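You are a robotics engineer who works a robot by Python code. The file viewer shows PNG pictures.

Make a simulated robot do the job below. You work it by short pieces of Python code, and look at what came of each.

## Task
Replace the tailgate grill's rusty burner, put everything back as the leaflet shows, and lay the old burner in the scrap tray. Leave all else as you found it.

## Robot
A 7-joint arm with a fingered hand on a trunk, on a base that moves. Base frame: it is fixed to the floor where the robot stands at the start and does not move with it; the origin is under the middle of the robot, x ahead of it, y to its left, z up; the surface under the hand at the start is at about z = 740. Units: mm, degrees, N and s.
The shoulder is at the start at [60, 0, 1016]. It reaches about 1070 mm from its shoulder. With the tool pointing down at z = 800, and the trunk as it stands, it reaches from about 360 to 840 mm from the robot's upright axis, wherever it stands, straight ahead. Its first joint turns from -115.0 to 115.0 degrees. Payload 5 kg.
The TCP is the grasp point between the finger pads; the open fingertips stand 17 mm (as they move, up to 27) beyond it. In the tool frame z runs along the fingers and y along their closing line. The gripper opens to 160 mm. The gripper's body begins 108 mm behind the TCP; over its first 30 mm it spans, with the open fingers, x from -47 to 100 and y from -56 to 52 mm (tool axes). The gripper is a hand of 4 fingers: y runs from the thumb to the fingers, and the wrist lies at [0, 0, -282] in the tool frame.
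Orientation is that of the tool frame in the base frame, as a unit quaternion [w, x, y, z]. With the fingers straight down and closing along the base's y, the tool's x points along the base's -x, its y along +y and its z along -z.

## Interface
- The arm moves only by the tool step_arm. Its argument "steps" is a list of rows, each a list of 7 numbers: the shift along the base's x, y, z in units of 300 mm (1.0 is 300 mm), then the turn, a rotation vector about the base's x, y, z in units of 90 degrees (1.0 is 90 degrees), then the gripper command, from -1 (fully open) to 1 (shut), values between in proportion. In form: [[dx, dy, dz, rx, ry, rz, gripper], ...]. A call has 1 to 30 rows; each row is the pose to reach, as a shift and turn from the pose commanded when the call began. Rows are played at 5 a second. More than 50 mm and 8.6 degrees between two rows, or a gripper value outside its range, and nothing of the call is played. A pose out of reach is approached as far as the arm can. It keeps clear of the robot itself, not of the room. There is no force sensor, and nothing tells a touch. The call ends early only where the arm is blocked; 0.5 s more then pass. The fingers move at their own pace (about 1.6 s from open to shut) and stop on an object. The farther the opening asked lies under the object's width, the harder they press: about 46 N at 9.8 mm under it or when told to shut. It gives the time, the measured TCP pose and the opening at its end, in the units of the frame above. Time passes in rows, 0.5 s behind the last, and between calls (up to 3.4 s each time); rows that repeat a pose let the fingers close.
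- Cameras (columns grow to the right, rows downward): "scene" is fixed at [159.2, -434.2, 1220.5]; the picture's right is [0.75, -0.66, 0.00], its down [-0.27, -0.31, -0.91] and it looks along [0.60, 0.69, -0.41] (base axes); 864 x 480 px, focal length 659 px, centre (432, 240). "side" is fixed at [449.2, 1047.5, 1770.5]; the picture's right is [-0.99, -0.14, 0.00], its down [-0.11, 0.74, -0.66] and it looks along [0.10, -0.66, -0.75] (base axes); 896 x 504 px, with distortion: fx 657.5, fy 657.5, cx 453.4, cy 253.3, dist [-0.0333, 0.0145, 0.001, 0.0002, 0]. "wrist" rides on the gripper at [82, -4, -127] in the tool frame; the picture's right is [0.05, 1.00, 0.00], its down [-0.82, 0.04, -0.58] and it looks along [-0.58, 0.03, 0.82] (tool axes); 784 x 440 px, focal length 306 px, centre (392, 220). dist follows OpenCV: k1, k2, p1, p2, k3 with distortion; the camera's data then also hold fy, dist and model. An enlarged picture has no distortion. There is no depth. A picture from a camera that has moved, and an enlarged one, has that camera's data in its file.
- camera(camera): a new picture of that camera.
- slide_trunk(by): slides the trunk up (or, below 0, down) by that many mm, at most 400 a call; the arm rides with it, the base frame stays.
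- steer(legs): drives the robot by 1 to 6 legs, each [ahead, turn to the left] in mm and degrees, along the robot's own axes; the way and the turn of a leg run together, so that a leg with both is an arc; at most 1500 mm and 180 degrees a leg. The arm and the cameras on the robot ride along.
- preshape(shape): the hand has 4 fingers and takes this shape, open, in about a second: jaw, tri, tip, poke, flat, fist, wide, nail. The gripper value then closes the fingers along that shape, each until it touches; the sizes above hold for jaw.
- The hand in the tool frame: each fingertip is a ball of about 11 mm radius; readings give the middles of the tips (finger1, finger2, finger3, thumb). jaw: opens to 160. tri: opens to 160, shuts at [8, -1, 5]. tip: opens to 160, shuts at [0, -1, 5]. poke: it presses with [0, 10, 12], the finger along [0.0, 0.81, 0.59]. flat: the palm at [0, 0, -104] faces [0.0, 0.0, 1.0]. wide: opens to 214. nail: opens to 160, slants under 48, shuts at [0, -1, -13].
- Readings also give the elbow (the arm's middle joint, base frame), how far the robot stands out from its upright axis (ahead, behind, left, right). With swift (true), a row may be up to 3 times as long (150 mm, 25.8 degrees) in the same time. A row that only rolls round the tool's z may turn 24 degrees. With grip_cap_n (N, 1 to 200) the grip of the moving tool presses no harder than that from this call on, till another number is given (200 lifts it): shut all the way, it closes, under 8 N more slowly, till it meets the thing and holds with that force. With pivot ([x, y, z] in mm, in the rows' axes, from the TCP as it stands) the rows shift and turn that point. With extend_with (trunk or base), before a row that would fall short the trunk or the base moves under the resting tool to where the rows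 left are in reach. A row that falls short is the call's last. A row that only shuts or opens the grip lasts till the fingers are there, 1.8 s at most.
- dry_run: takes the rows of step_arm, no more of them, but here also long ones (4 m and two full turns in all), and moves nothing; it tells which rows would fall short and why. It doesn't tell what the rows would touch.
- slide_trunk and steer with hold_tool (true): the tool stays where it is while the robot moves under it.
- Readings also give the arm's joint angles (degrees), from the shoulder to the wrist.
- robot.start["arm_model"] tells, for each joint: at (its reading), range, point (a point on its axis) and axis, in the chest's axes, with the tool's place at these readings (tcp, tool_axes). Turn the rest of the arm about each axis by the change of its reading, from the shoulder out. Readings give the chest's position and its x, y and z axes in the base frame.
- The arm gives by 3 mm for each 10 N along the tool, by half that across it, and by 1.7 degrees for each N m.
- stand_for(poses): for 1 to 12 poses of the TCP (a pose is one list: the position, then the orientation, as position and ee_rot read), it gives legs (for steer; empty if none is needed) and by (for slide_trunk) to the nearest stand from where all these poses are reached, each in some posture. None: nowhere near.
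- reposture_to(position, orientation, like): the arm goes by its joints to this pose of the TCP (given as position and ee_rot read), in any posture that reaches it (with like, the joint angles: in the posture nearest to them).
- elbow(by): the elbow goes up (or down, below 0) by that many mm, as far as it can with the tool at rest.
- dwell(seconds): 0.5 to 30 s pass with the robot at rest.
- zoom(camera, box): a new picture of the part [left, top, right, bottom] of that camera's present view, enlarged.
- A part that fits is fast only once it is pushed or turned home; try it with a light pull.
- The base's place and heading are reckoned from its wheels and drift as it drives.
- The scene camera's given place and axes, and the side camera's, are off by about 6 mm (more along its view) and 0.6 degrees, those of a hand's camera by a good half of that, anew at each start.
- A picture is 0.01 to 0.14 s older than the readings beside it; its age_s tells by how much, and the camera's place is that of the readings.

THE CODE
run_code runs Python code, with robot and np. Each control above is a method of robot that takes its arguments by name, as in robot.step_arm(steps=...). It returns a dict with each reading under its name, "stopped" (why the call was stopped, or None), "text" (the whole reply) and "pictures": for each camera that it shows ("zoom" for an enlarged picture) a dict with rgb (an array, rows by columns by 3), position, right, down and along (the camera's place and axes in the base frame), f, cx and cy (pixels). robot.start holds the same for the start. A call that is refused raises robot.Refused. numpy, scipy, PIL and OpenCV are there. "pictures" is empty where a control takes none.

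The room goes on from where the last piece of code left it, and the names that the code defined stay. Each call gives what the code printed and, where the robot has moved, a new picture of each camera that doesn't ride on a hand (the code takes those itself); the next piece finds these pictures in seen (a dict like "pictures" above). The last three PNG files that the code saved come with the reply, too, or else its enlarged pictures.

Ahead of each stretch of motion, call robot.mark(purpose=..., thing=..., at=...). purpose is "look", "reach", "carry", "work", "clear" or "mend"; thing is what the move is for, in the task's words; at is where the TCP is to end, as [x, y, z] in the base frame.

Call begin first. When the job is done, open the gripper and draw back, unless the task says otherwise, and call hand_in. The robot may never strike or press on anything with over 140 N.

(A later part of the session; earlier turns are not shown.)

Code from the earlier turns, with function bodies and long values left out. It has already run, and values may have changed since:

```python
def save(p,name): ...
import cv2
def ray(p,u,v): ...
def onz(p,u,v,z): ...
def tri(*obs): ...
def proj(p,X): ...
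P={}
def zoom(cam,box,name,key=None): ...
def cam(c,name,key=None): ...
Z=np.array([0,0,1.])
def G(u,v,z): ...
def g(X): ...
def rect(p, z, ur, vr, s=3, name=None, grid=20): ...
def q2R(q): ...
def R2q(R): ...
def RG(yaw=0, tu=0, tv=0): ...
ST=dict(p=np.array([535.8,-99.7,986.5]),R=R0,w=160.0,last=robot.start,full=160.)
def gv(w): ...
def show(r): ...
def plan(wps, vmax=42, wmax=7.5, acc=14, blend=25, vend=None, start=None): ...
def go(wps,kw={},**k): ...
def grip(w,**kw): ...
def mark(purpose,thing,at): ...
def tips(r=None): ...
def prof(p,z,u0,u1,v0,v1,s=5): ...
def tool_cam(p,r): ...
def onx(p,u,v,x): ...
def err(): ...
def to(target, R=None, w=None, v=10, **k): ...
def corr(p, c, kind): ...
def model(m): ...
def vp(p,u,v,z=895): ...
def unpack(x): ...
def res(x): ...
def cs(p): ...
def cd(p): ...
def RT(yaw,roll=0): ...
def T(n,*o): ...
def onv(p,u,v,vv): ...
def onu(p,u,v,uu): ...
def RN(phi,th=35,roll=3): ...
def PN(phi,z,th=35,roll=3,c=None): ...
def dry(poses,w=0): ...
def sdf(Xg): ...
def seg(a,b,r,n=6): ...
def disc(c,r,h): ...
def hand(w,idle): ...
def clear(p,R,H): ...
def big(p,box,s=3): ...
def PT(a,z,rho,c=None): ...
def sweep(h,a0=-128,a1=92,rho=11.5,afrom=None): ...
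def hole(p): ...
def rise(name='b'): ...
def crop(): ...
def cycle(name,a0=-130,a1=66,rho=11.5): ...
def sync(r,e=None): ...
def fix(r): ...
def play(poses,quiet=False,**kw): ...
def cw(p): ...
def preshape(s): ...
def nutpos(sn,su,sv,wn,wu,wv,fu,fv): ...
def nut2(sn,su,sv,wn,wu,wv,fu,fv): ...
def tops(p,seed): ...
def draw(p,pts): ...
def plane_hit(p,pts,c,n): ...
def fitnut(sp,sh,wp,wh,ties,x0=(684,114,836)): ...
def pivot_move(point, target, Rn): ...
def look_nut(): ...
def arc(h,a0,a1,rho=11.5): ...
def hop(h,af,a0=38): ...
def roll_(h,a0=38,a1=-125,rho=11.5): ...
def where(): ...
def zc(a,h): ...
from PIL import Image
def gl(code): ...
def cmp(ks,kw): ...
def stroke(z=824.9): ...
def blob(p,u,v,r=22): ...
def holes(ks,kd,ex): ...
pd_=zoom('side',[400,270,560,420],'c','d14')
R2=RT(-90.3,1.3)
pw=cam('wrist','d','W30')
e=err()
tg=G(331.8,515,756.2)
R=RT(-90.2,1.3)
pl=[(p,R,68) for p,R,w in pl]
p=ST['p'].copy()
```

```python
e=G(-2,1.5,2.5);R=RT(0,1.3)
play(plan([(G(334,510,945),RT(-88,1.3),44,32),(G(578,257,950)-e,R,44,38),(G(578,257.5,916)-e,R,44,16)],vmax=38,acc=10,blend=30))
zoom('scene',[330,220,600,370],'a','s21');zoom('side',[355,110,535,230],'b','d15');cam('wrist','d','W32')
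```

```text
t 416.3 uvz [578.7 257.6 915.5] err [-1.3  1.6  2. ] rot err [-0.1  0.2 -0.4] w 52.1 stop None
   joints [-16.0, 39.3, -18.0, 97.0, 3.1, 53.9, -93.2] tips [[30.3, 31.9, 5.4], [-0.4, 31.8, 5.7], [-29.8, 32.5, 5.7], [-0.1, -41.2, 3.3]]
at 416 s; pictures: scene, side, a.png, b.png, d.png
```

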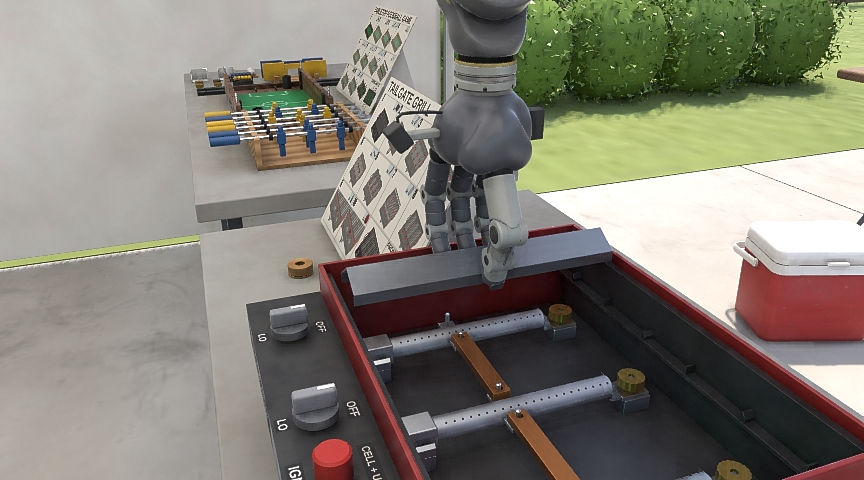

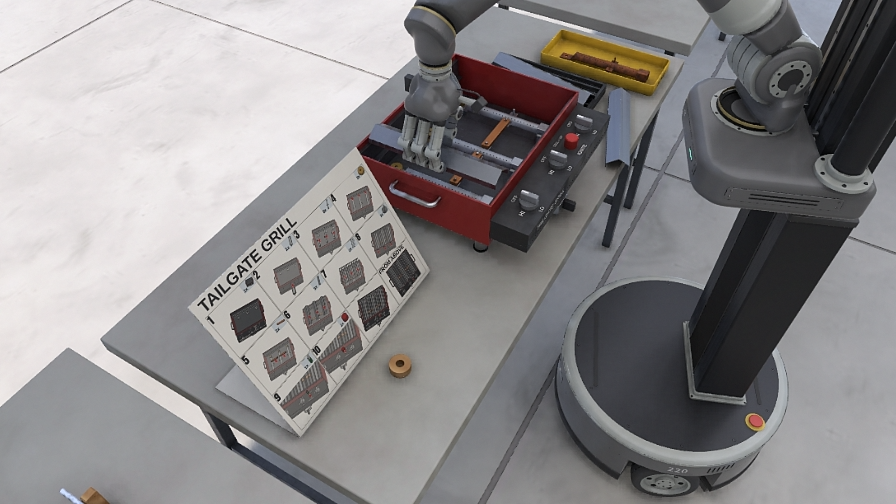

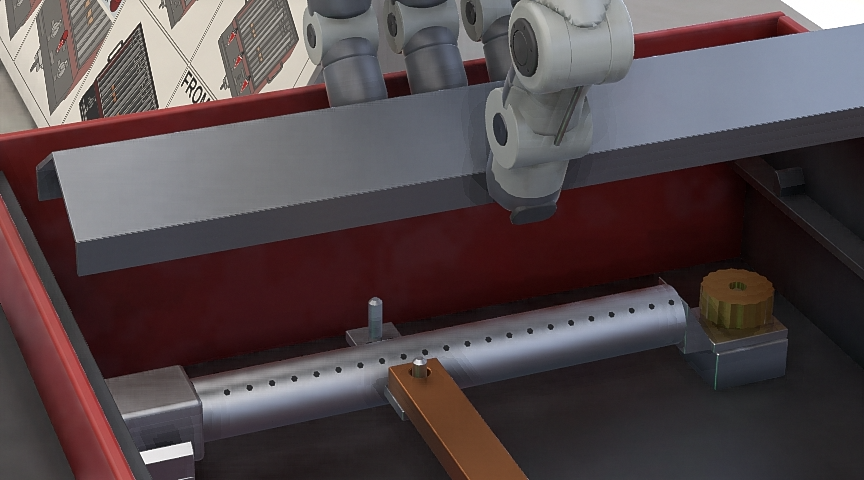

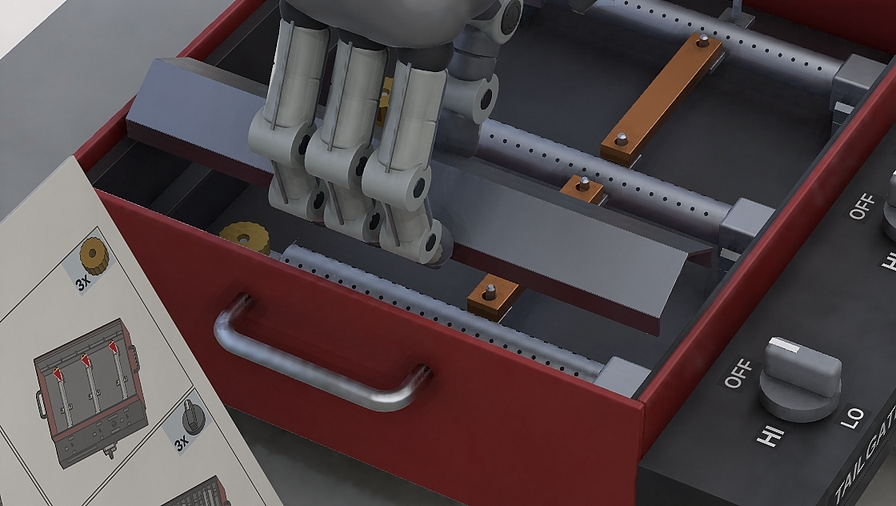

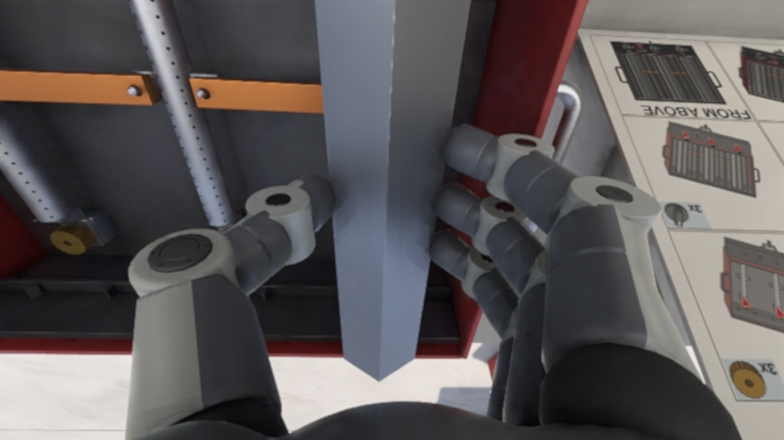

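```python
zoom('scene',[540,210,720,390],'a','s22');zoom('side',[365,50,495,170],'b','d16')
s_=cs(P['s21']);d_=cd(P['d15'])
F=T('front ridge',(s_,53,152),(d_,688,253));T('front left bottom',(s_,39,200),(d_,658,337));T('front right shoulder',(s_,75,241),(d_,711,246))
print(proj(cs(P['s22']),[G(727,253,F[2])]))
```

```text
front ridge [433.2 253.8 923.2] [0.2, 0.2]
front left bottom [433.1 281.1 892.9] [0.2, 0.2]
front right shoulder [433.3 226.4 906.1] [0.9, 0.9]
[[352.   46.2]]
at 416 s; pictures: a.png, b.png
```

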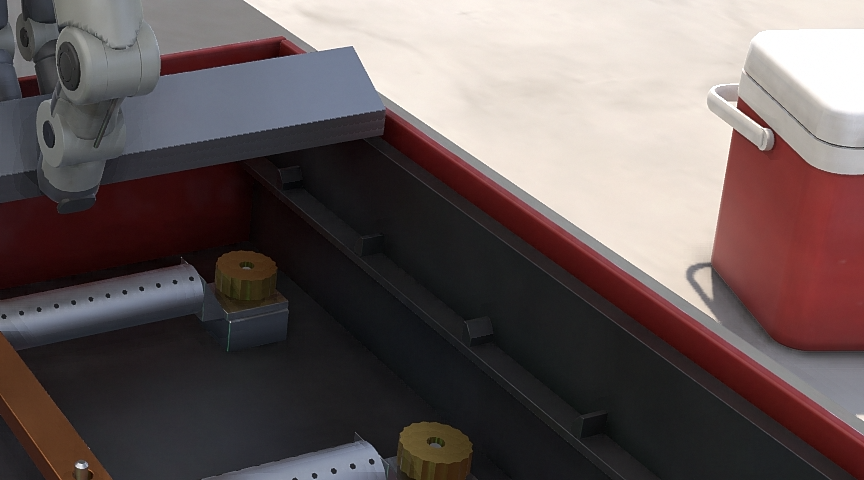

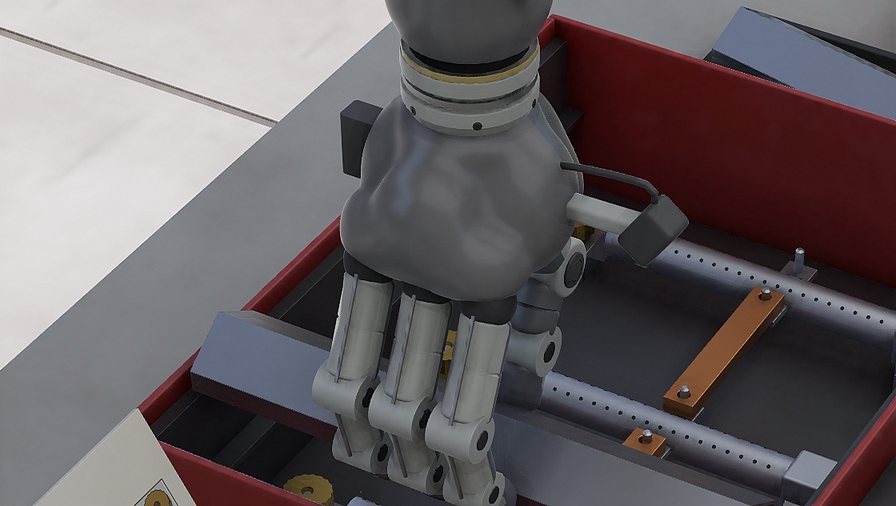

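```python
s2=cs(P['s22']);d2=cd(P['d16'])
B=T('back ridge',(s2,352,46),(d2,219,311))
print('len',np.linalg.norm(B-F),'centre',(B+F)/2)
# liner top edge at the back, tabs
for q in ((366,140),(600,310),(800,458)): print([g(onz(s2,*q,z)).round(1).tolist() for z in (884,887)])
for q in ((286,190),(364,256),(472,346),(583,437)): print('tab foot',g(onz(s2,*q,839)).round(1))
# front liner edge seen from the side camera
for q in ((632,398),(700,300),(790,188)): print([g(onz(d_,*q,z)).round(1).tolist() for z in (884,887)])
for q in ((4,172),(100,372),(150,478)): print([g(onz(s_,*q,z)).round(1).tolist() for z in (884,887)])
```

```text
back ridge [728. 254. 923.] [0.4, 0.4]
len 294.7765180063323 centre [580.6 253.9 923.1]
[[730.1, 240.2, 884.0], [726.3, 235.0, 887.0]]
[[729.8, 92.1, 884.0], [726.0, 88.2, 887.0]]
[[728.5, -1.1, 884.0], [724.8, -4.0, 887.0]]
tab foot [722.4 285.6 839. ]
tab foot [721.5 220.7 839. ]
tab foot [721.1 145.2 839. ]
tab foot [721.4  80.8 839. ]
[[429.0, 314.5, 884.0], [427.6, 317.3, 887.0]]
[[431.7, 239.8, 884.0], [430.4, 242.9, 887.0]]
[[429.9, 144.9, 884.0], [428.5, 148.2, 887.0]]
[[429.4, 322.8, 884.0], [428.4, 316.8, 887.0]]
[[428.7, 185.5, 884.0], [427.7, 180.8, 887.0]]
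[[428.2, 129.3, 884.0], [427.2, 125.2, 887.0]]
at 416 s; pictures: none, as the robot has not moved
```

```python
p=ST['p']+G(-1.4,-0.8,0);R=ST['R']
play(plan([(p+Z*-4,R,44,6),(p+Z*-44,R,44,12),(p+Z*-54.5,R,44,5)],vmax=12,blend=2))
zoom('scene',[330,240,630,407],'a','s21');zoom('side',[355,110,535,230],'b','d15')
print(proj(cs(P['s21']),[G(431.8,253,869),G(726.6,253,869)]))
```

```text
t 417.9 uvz [577.2 255.3 862.4] err [-1.4  0.1  3.4] rot err [-0.   0.1 -0. ] w 52.2 stop None
   joints [-14.1, 44.2, -15.6, 97.3, 6.3, 47.4, -93.0] tips [[30.3, 31.9, 5.4], [-0.4, 31.8, 5.7], [-29.8, 32.5, 5.7], [-0.1, -41.2, 3.3]]
[[ 54.3 215.7]
 [763.1  86.3]]
at 418 s; pictures: scene, side, a.png, b.png
```

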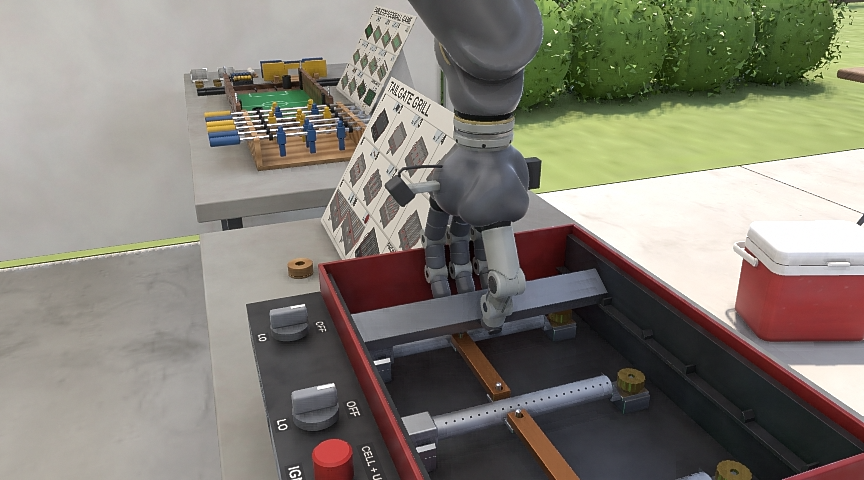

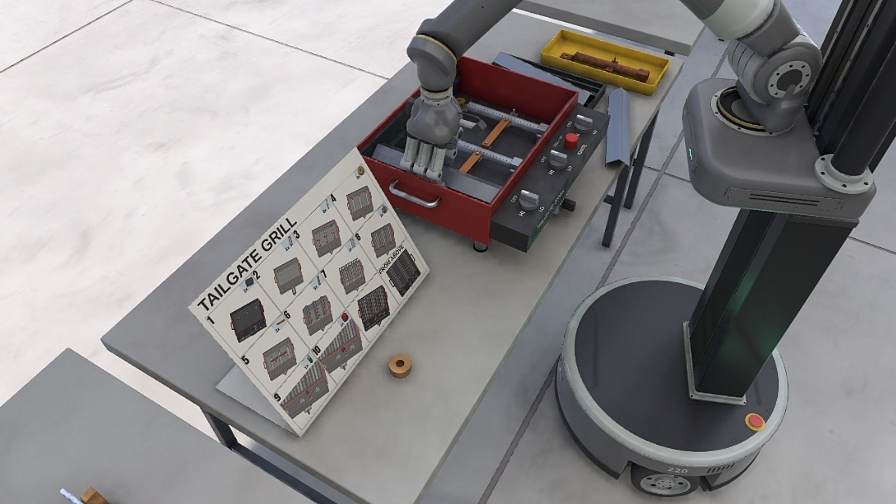

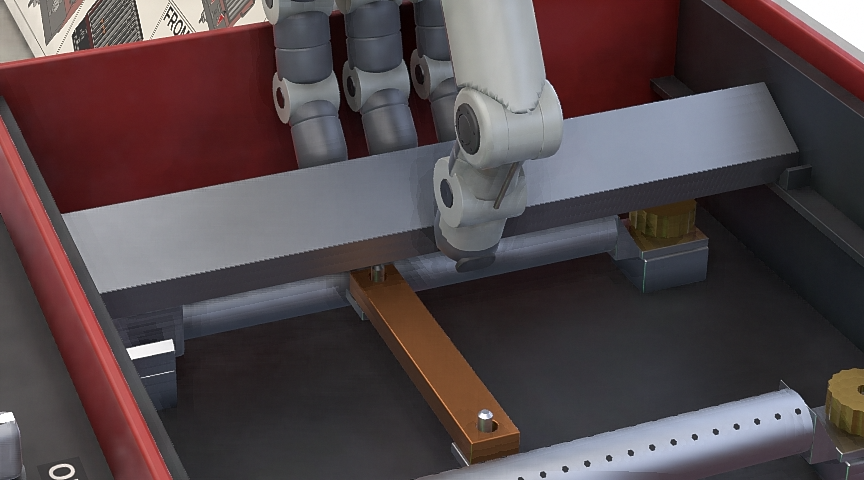

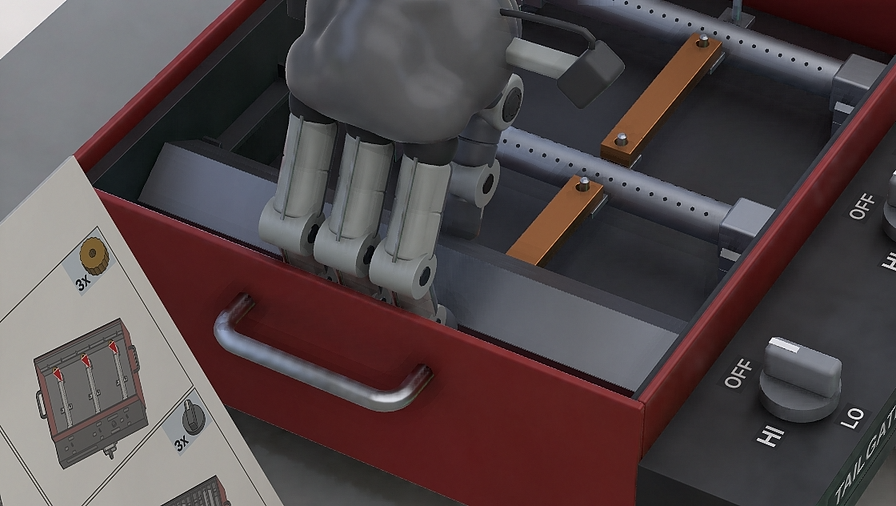

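```python
p=ST['p']+G(0,0,-1.2);R=ST['R']
mark('clear','heat tent',G(578,255,945))
play([(p,R,44),(p,R,64)])
zoom('scene',[330,240,630,407],'a','s21')
pd_=zoom('side',[560,70,680,180],'b','d17');rect(cd(pd_),751.5,(240,440),(-400,-50),3,'c',20)
pd_=zoom('side',[480,35,640,125],'a','d18');rect(cd(pd_),783,(400,760),(-380,-190),2.5,'d',20)
print(T('ridge',(cs(P['s21']),764,83),(cd(P['d15']),165,141)))
```

```text
t 419.6 uvz [577.7 253.1 859.8] err [-0.9 -2.1  2. ] rot err [ 0.3  0.3 -0. ] w 60.5 stop None
   joints [-13.6, 44.2, -15.3, 97.7, 6.7, 46.8, -93.3] tips [[29.9, 37.5, 5.6], [0.1, 38.2, 6.6], [-29.5, 37.8, 6.0], [-0.4, -43.8, 3.0]]
ridge [727.7 253.4 870.6] [0.6, 0.6]
[727.7 253.4 870.6]
at 420 s; pictures: scene, side, c.png, a.png, d.png
```

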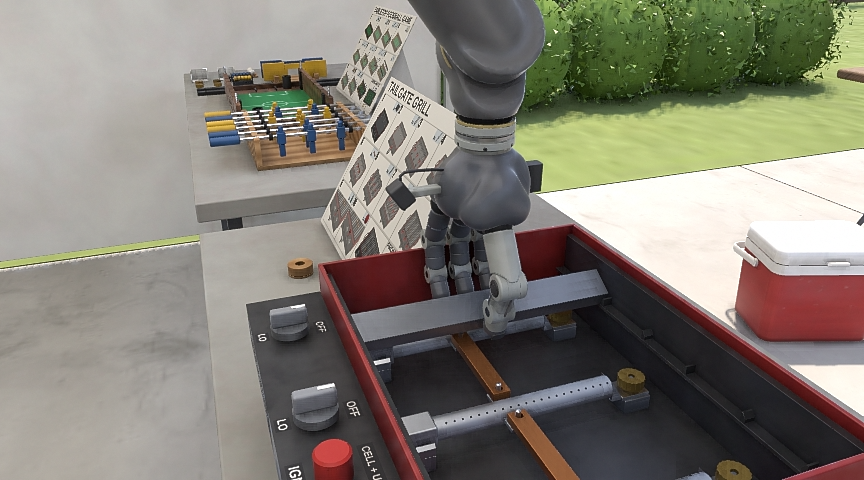

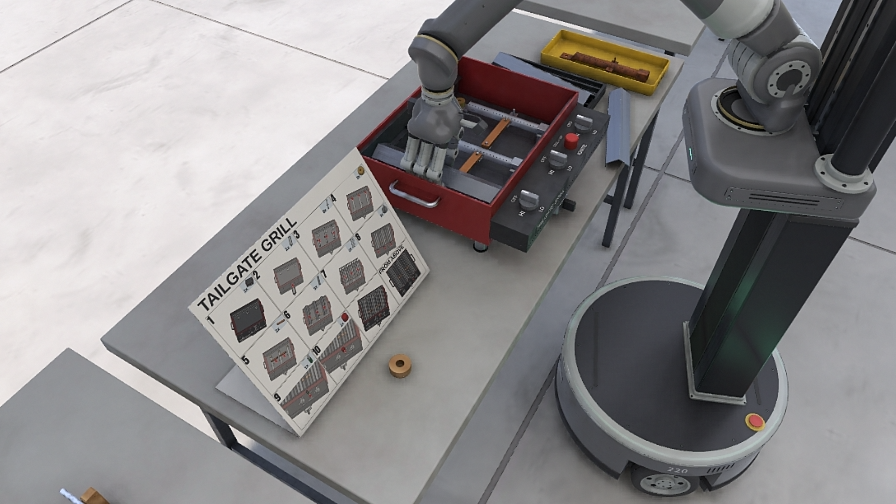

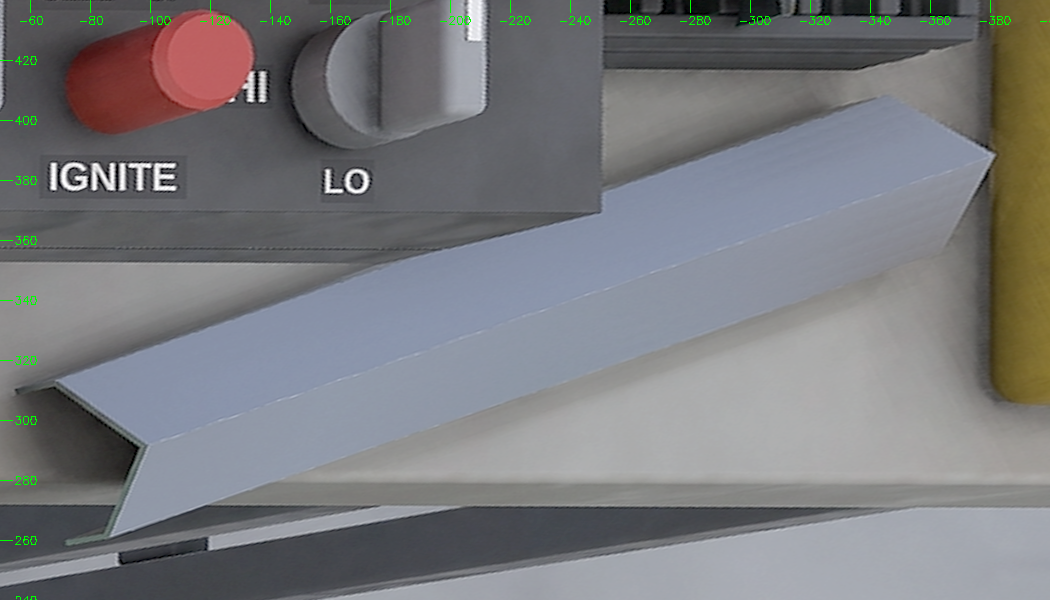

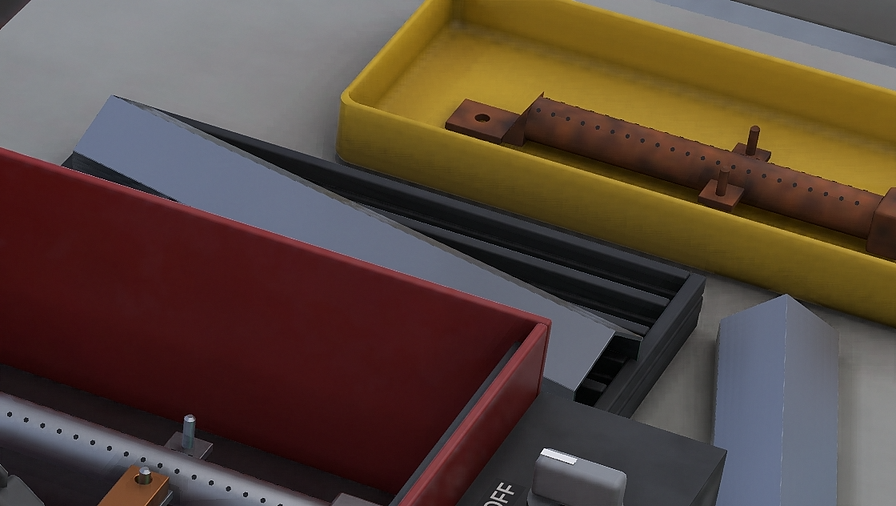

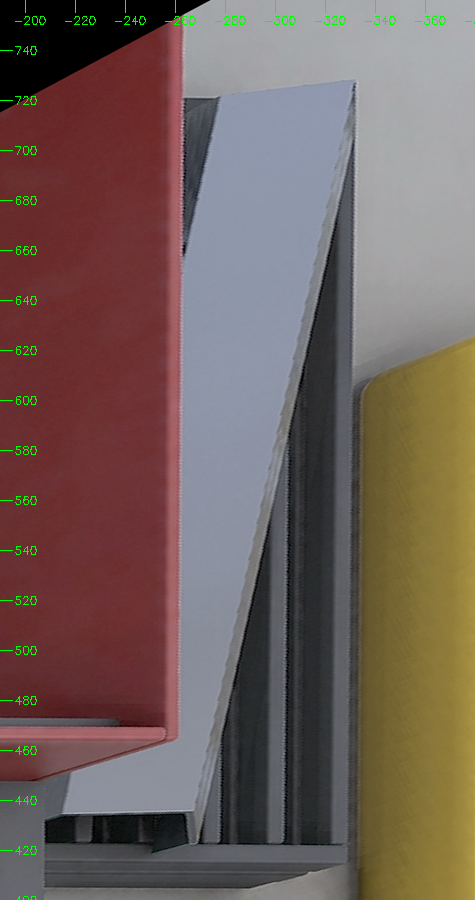

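```python
e=G(-1.5,1.5,2.2);R2=RT(-71,1.3)
p=ST['p'].copy()
mark('reach','heat tent',G(335,-223,757))
play(plan([(p+G(0,-2,88),RT(0,1.3),64,34),(G(338,-218,945),R2,68),(G(335,-222,815)-e,R2,68)],blend=40),grip_cap_n=200)
pw=cam('wrist','d','W33');rect(cw(pw),750,(240,440),(-400,-50),3,'e',20);zoom('scene',[330,240,630,407],'a','s21')
```

```text
t 424.3 uvz [ 337.1 -219.6  816. ] err [0.6 3.9 3.2] rot err [ 0.2  0.1 -0. ] w 66.8 stop None
   joints [39.7, 35.3, -24.1, 133.8, 44.6, 22.5, -111.9] tips [[30.6, 44.0, 6.3], [0.3, 44.3, 6.2], [-30.5, 43.6, 7.8], [-0.2, -46.1, 4.3]]
at 424 s; pictures: scene, side, d.png, e.png, a.png
```

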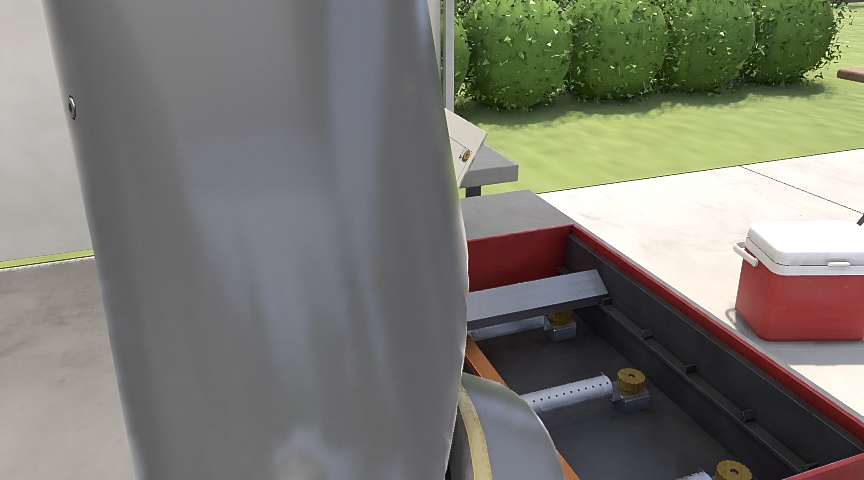

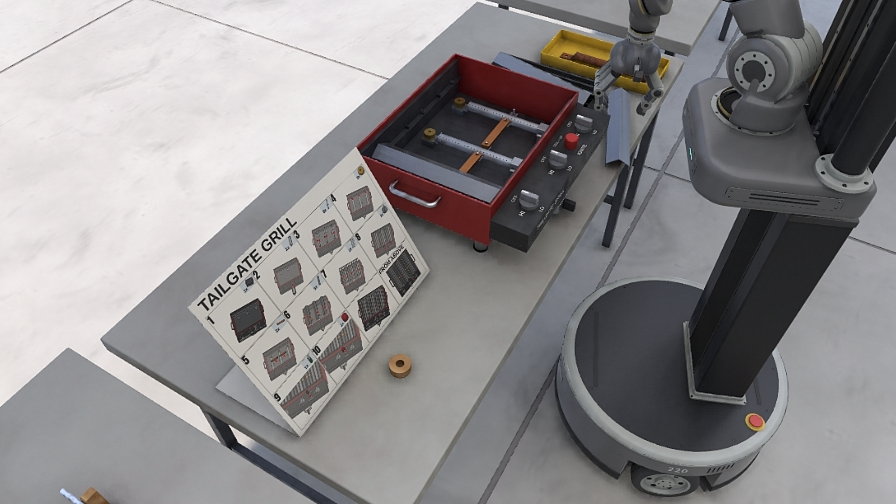

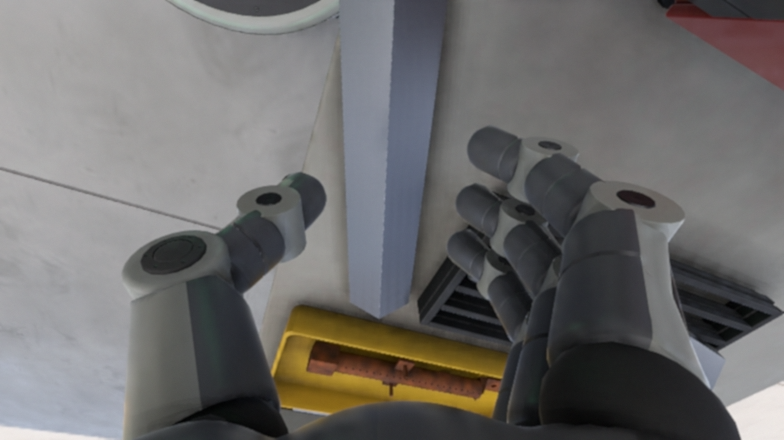

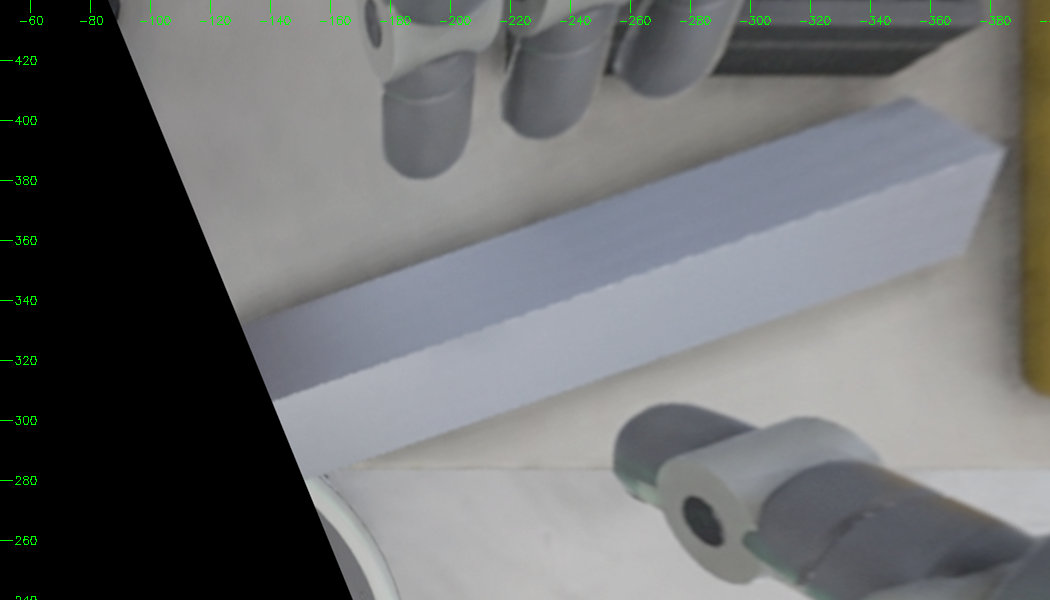

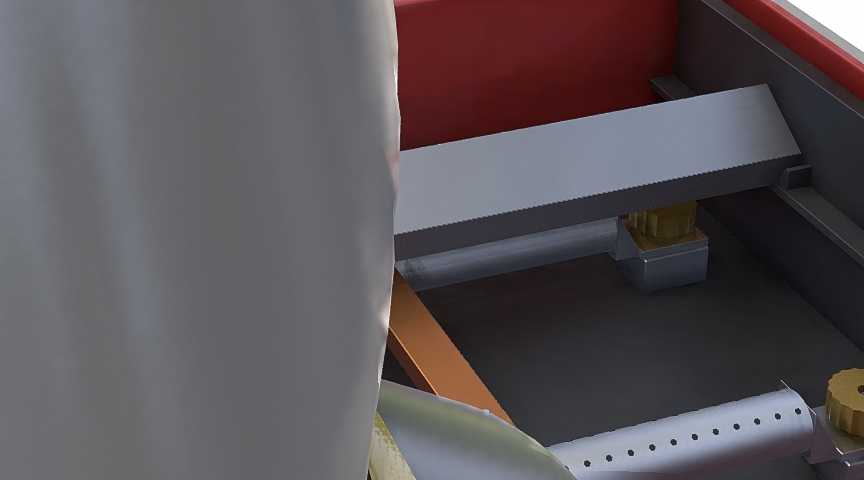

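```python
e=G(-0.8,2.5,3);tg=G(335,-224.2,755.5);R=RT(-70.8,1.3)
play(plan([(tg+Z*15-e,R,68,18),(tg-e,R,68,8)],vmax=18))
r=grip(44,grip_cap_n=25)
mark('carry','heat tent',G(577.5,117.5,861))
p=ST['p'].copy();play([(p+G(-0.15*d,0,d),R,44) for d in (5,14,26)])
cam('wrist','d','W31');zoom('side',[560,40,700,180],'c')
```

```text
t 425.7 uvz [ 335.2 -225.9  757.7] err [-0.6  0.8  5.2] rot err [-0.1  0.5 -0.1] w 66.9 stop None
   joints [49.5, 43.3, -13.7, 130.9, 55.7, 13.6, -119.6] tips [[30.6, 44.0, 6.3], [0.3, 44.3, 6.2], [-30.5, 43.6, 7.8], [-0.2, -46.1, 4.3]]
t 426.8 uvz [ 334.8 -225.1  757.6] err [-1.   1.6  5.1] rot err [-0.   0.4 -0.2] w 51.8 stop None
   joints [49.9, 43.3, -13.4, 131.1, 55.9, 13.5, -119.8] tips [[29.7, 35.5, 6.1], [-0.5, 35.7, 6.1], [-30.6, 35.3, 5.3], [0.0, -36.6, 3.3]]
t 427.9 uvz [ 330.9 -225.6  782.7] err [-1.   1.1  4.2] rot err [ 0.3  0.  -0.2] w 37.9 stop None
   joints [47.3, 39.6, -16.9, 132.9, 52.1, 16.7, -118.0] tips [[30.1, 29.8, 5.9], [0.2, 29.4, 5.7], [-29.9, 30.6, 6.0], [-0.1, -28.4, 3.4]]
at 428 s; pictures: scene, side, d.png, c.png
```

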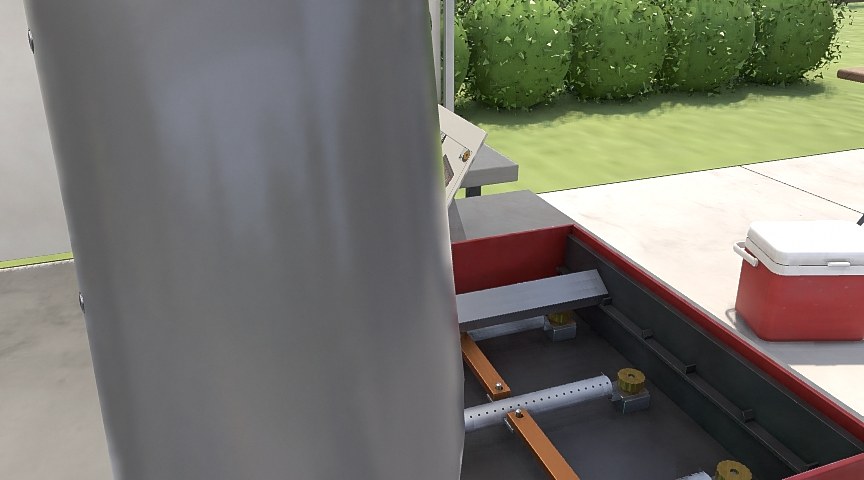

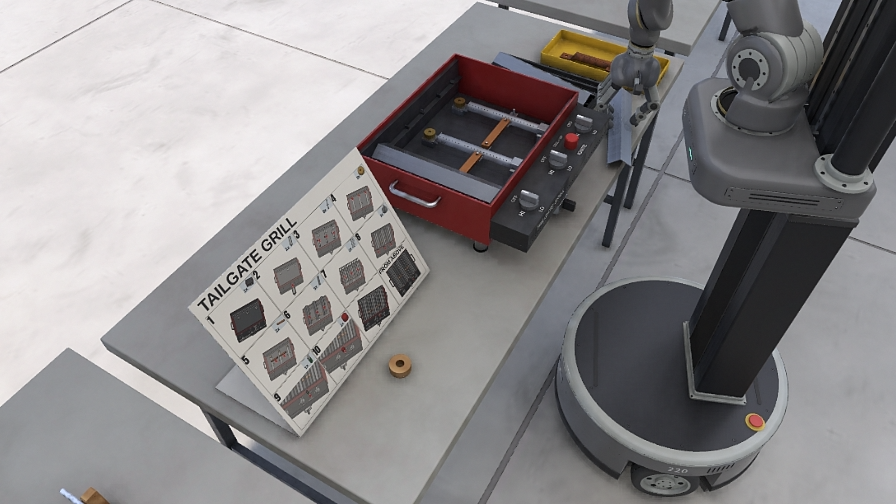

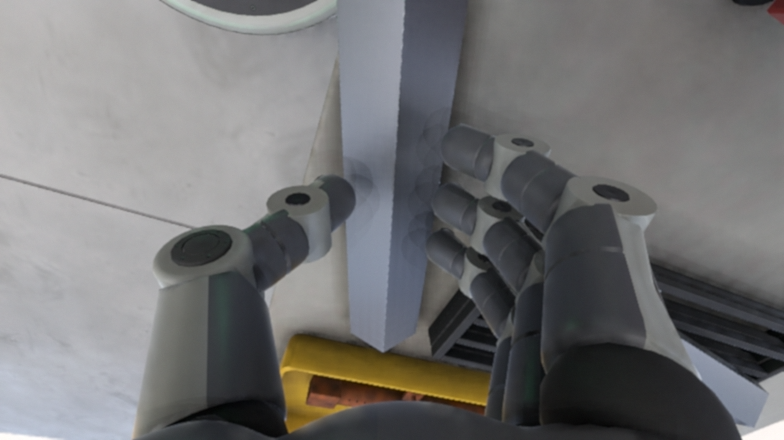

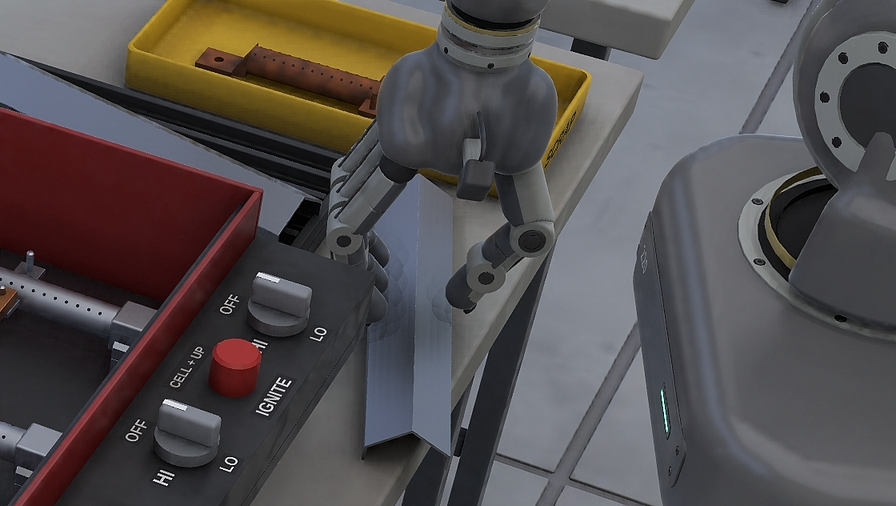

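```python
pw=cw(P['W31']);print([g(onz(pw,*q,750.5)).round(1) for q in ((351,334),(417,334),(338,20),(466,20))])
mark('mend','heat tent',G(334,-224.5,754))
tg=G(335.3,-226.5,748.3);R=RT(-70.8,1.3)
p=ST['p'].copy()
play([(p+G(1,0,0),R,68),(p+G(3,0,-6),R,68),(tg+Z*14,R,68),(tg+Z*6,R,68),(tg+Z*1.5,R,68),(tg,R,68)],grip_cap_n=200);print(tips())
cam('wrist','d','W31')
```

```text
[array([ 355. , -370.6,  750.5]), array([ 407.4, -351.2,  750.5]), array([ 281.8, -161. ,  750.5]), array([ 332.7, -140.3,  750.5])]
t 429.8 uvz [ 333.2 -225.5  757. ] err [-2.1  1.   8.7] rot err [-0.4  0.7 -0.4] w 67.3 stop None
   joints [49.4, 43.5, -13.7, 130.9, 55.0, 13.3, -118.4] tips [[30.6, 42.7, 5.7], [-0.1, 44.1, 6.1], [-30.0, 43.8, 6.0], [0.2, -46.2, 4.0]]
[[ 363.8 -182.8  751.6]
 [ 375.1 -211.4  751.3]
 [ 384.4 -239.8  751.5]
 [ 289.5 -240.2  752.6]]
at 430 s; pictures: scene, side, d.png
```

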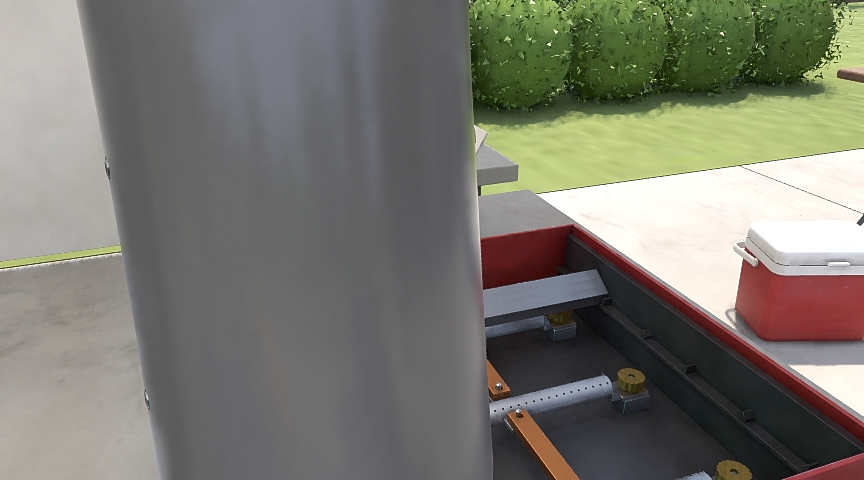

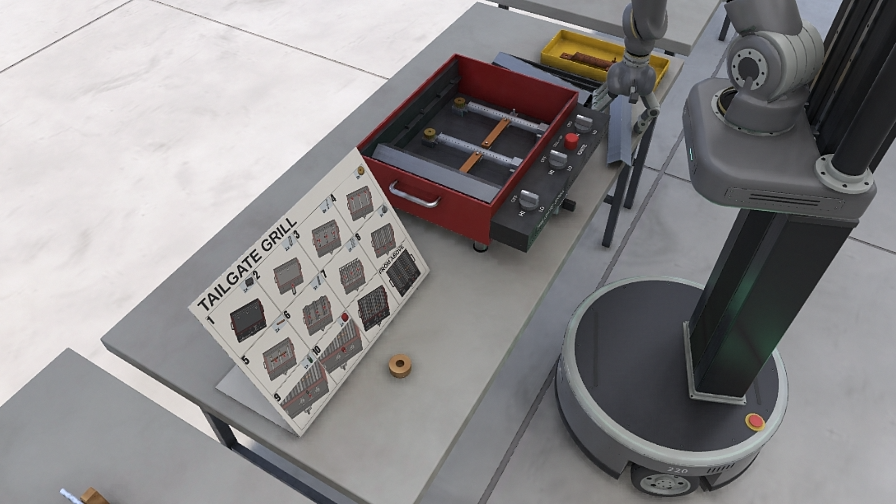

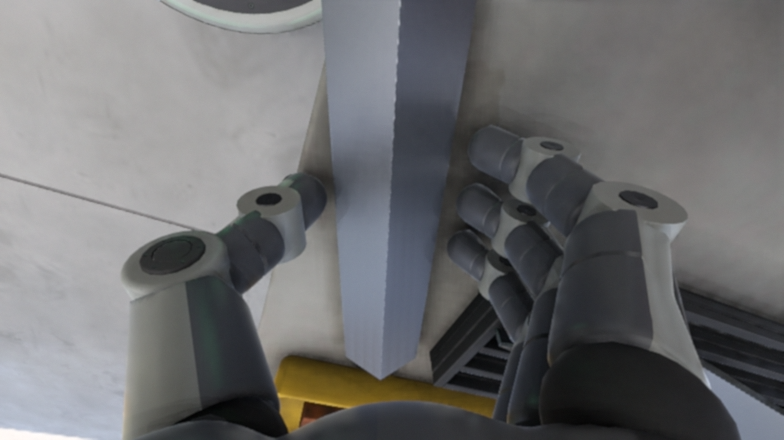

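```python
p=ST['p']+G(1.0,0.3,0);R=RT(-70.8,2.9)
play([(p,R,68),(p,R,44)],grip_cap_n=20);print(tips());cam('wrist','c')
mark('carry','heat tent',G(577.5,114,861))
play([(p+G(0,0,d),R,44) for d in (4,8,13,20,28)]);print(tips())
cam('wrist','d','W31')
```

```text
t 431.1 uvz [ 329.3 -226.7  757.6] err [-7.  -0.5  9.3] rot err [-0.7  1.6 -0.2] w 53.6 stop None
   joints [52.0, 43.1, -11.8, 131.6, 56.2, 11.9, -120.3] tips [[29.7, 34.7, 5.7], [-0.5, 35.5, 5.7], [-30.3, 34.7, 4.9], [-0.2, -38.7, 3.3]]
[[ 352.6 -187.3  752.5]
 [ 363.1 -215.6  752.6]
 [ 372.1 -244.1  753.5]
 [ 292.8 -239.5  753.5]]
t 432.6 uvz [ 334.1 -224.4  777.4] err [-2.2  1.8  1.1] rot err [ 0.3  0.  -0.2] w 51.9 stop None
   joints [51.3, 39.8, -13.3, 133.0, 56.1, 15.1, -122.5] tips [[29.9, 36.4, 5.6], [-0.1, 35.7, 6.3], [-30.3, 34.7, 4.9], [-0.5, -37.1, 3.9]]
[[ 359.  -184.2  773.9]
 [ 368.1 -212.8  773. ]
 [ 376.9 -241.7  774.2]
 [ 299.4 -236.8  771.6]]
at 433 s; pictures: scene, side, c.png, d.png
```

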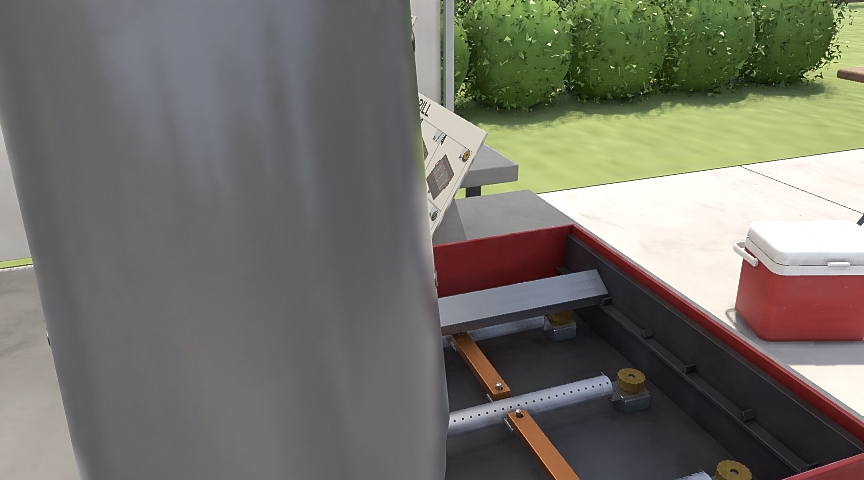

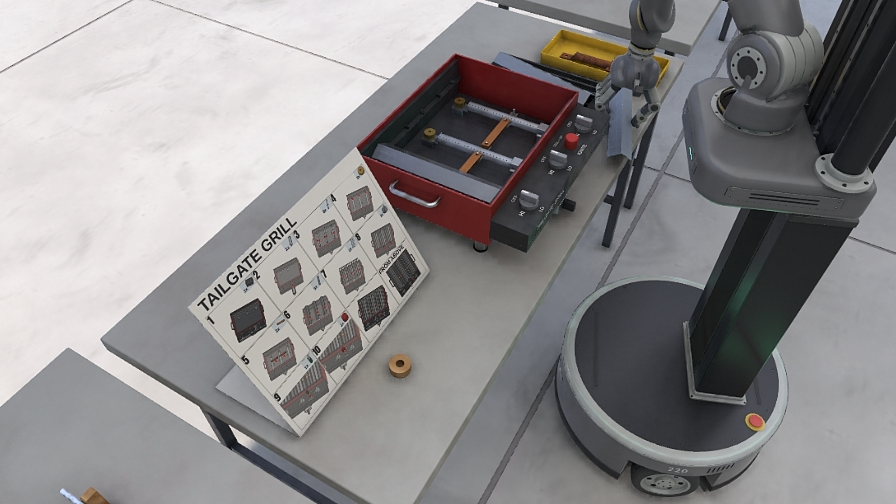

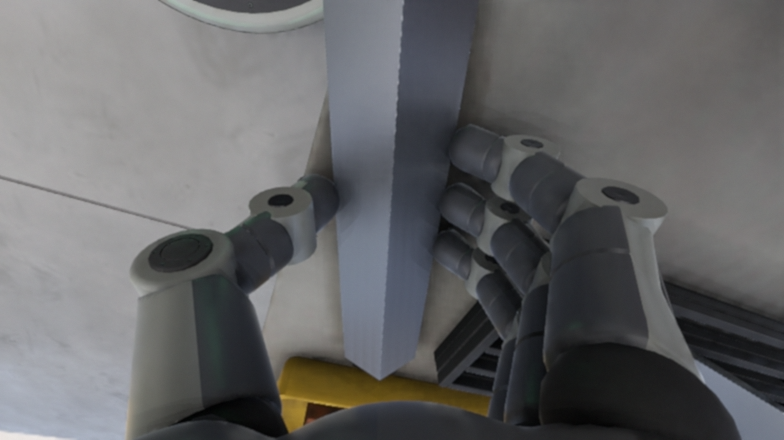

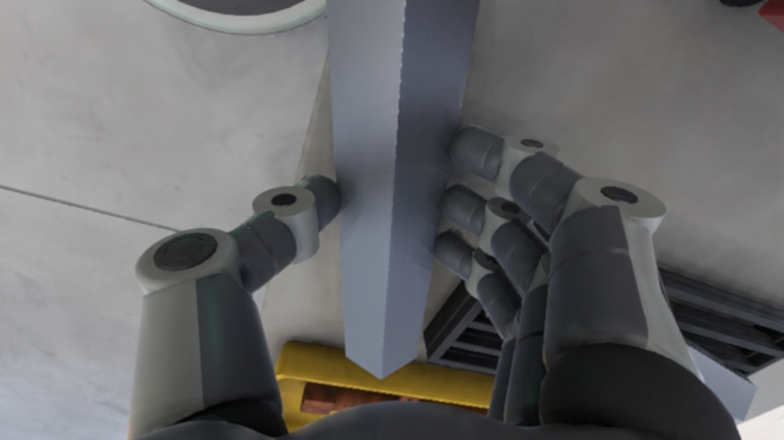

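```python
a_=zoom('wrist',[320,320,440,400],'a');b_=zoom('wrist',[290,120,490,260],'b')
im=cv2.resize(P['W31']['rgb'][320:400,320:440],(720,480),interpolation=cv2.INTER_CUBIC);c_=cam('wrist','c')
im2=cv2.resize(c_['rgb'][320:400,320:440],(720,480),interpolation=cv2.INTER_CUBIC);Image.fromarray(np.hstack([im,im2])).save('c.png')
```

```text
at 433 s; pictures: a.png, b.png, c.png
```

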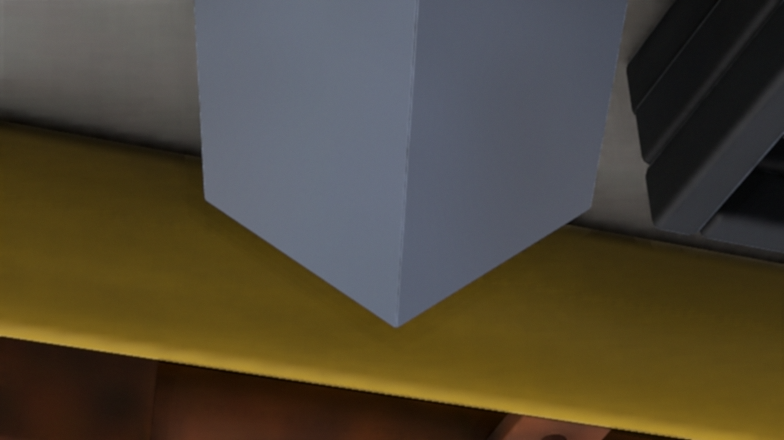

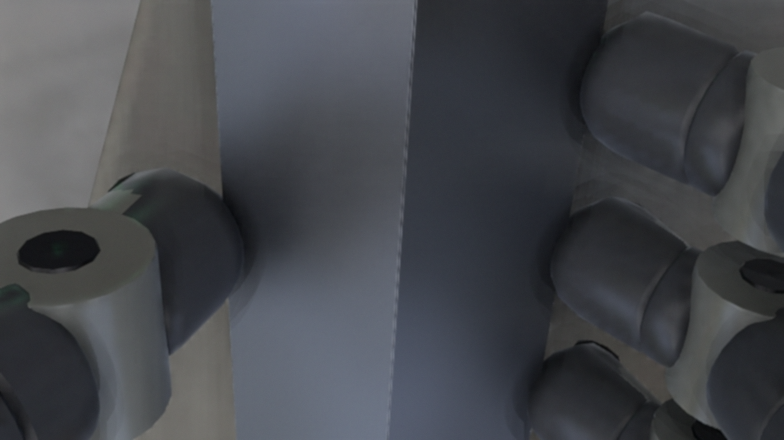

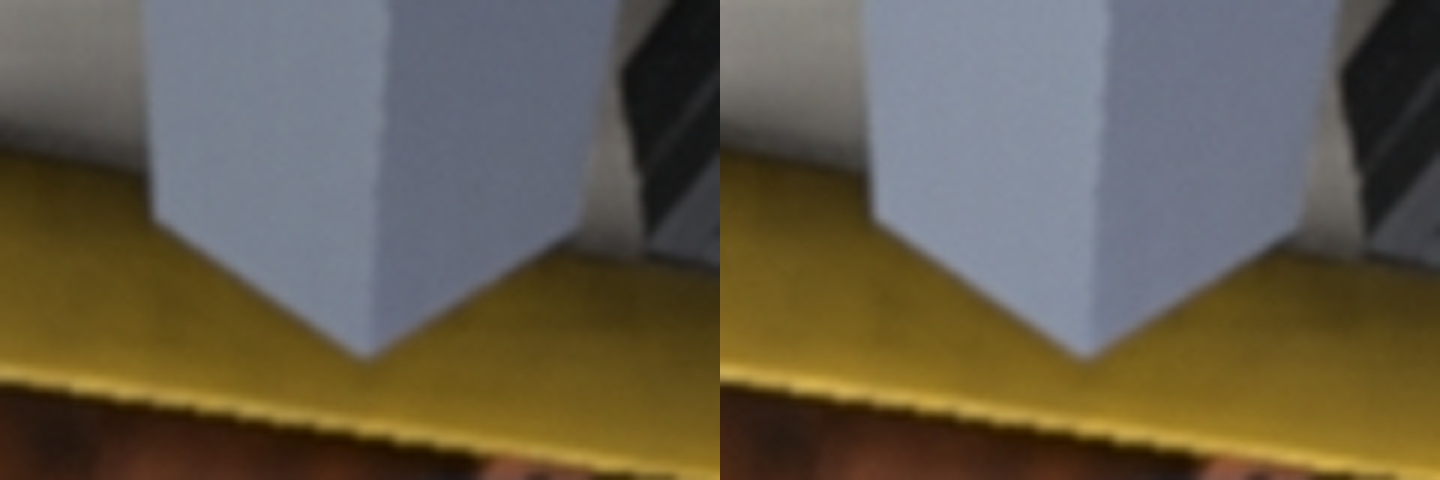

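```python
e=G(-1.3,1.5,2.2);R=RT(0,1.9);p=ST['p'].copy()
play(plan([(G(330,-226,940),RT(-70.8,1.9),44,24),(G(578,114,942)-e,R,44,34),(G(578,114.3,916)-e,R,44,14)],vmax=34,wmax=7,acc=7,blend=22))
zoom('scene',[370,270,700,453],'a','s21');zoom('side',[385,75,555,195],'b','d15');cam('wrist','d','W32')
```

```text
t 438.0 uvz [577.3 114.  915.7] err [-2.   1.2  1.9] rot err [ 0.1  0.4 -0.3] w 43.4 stop None
   joints [-2.5, 34.7, -18.3, 105.4, 5.2, 50.0, -108.2] tips [[30.4, 32.4, 5.1], [0.3, 31.2, 5.4], [-30.6, 31.6, 6.0], [0.5, -34.8, 4.6]]
at 438 s; pictures: scene, side, a.png, b.png, d.png
```

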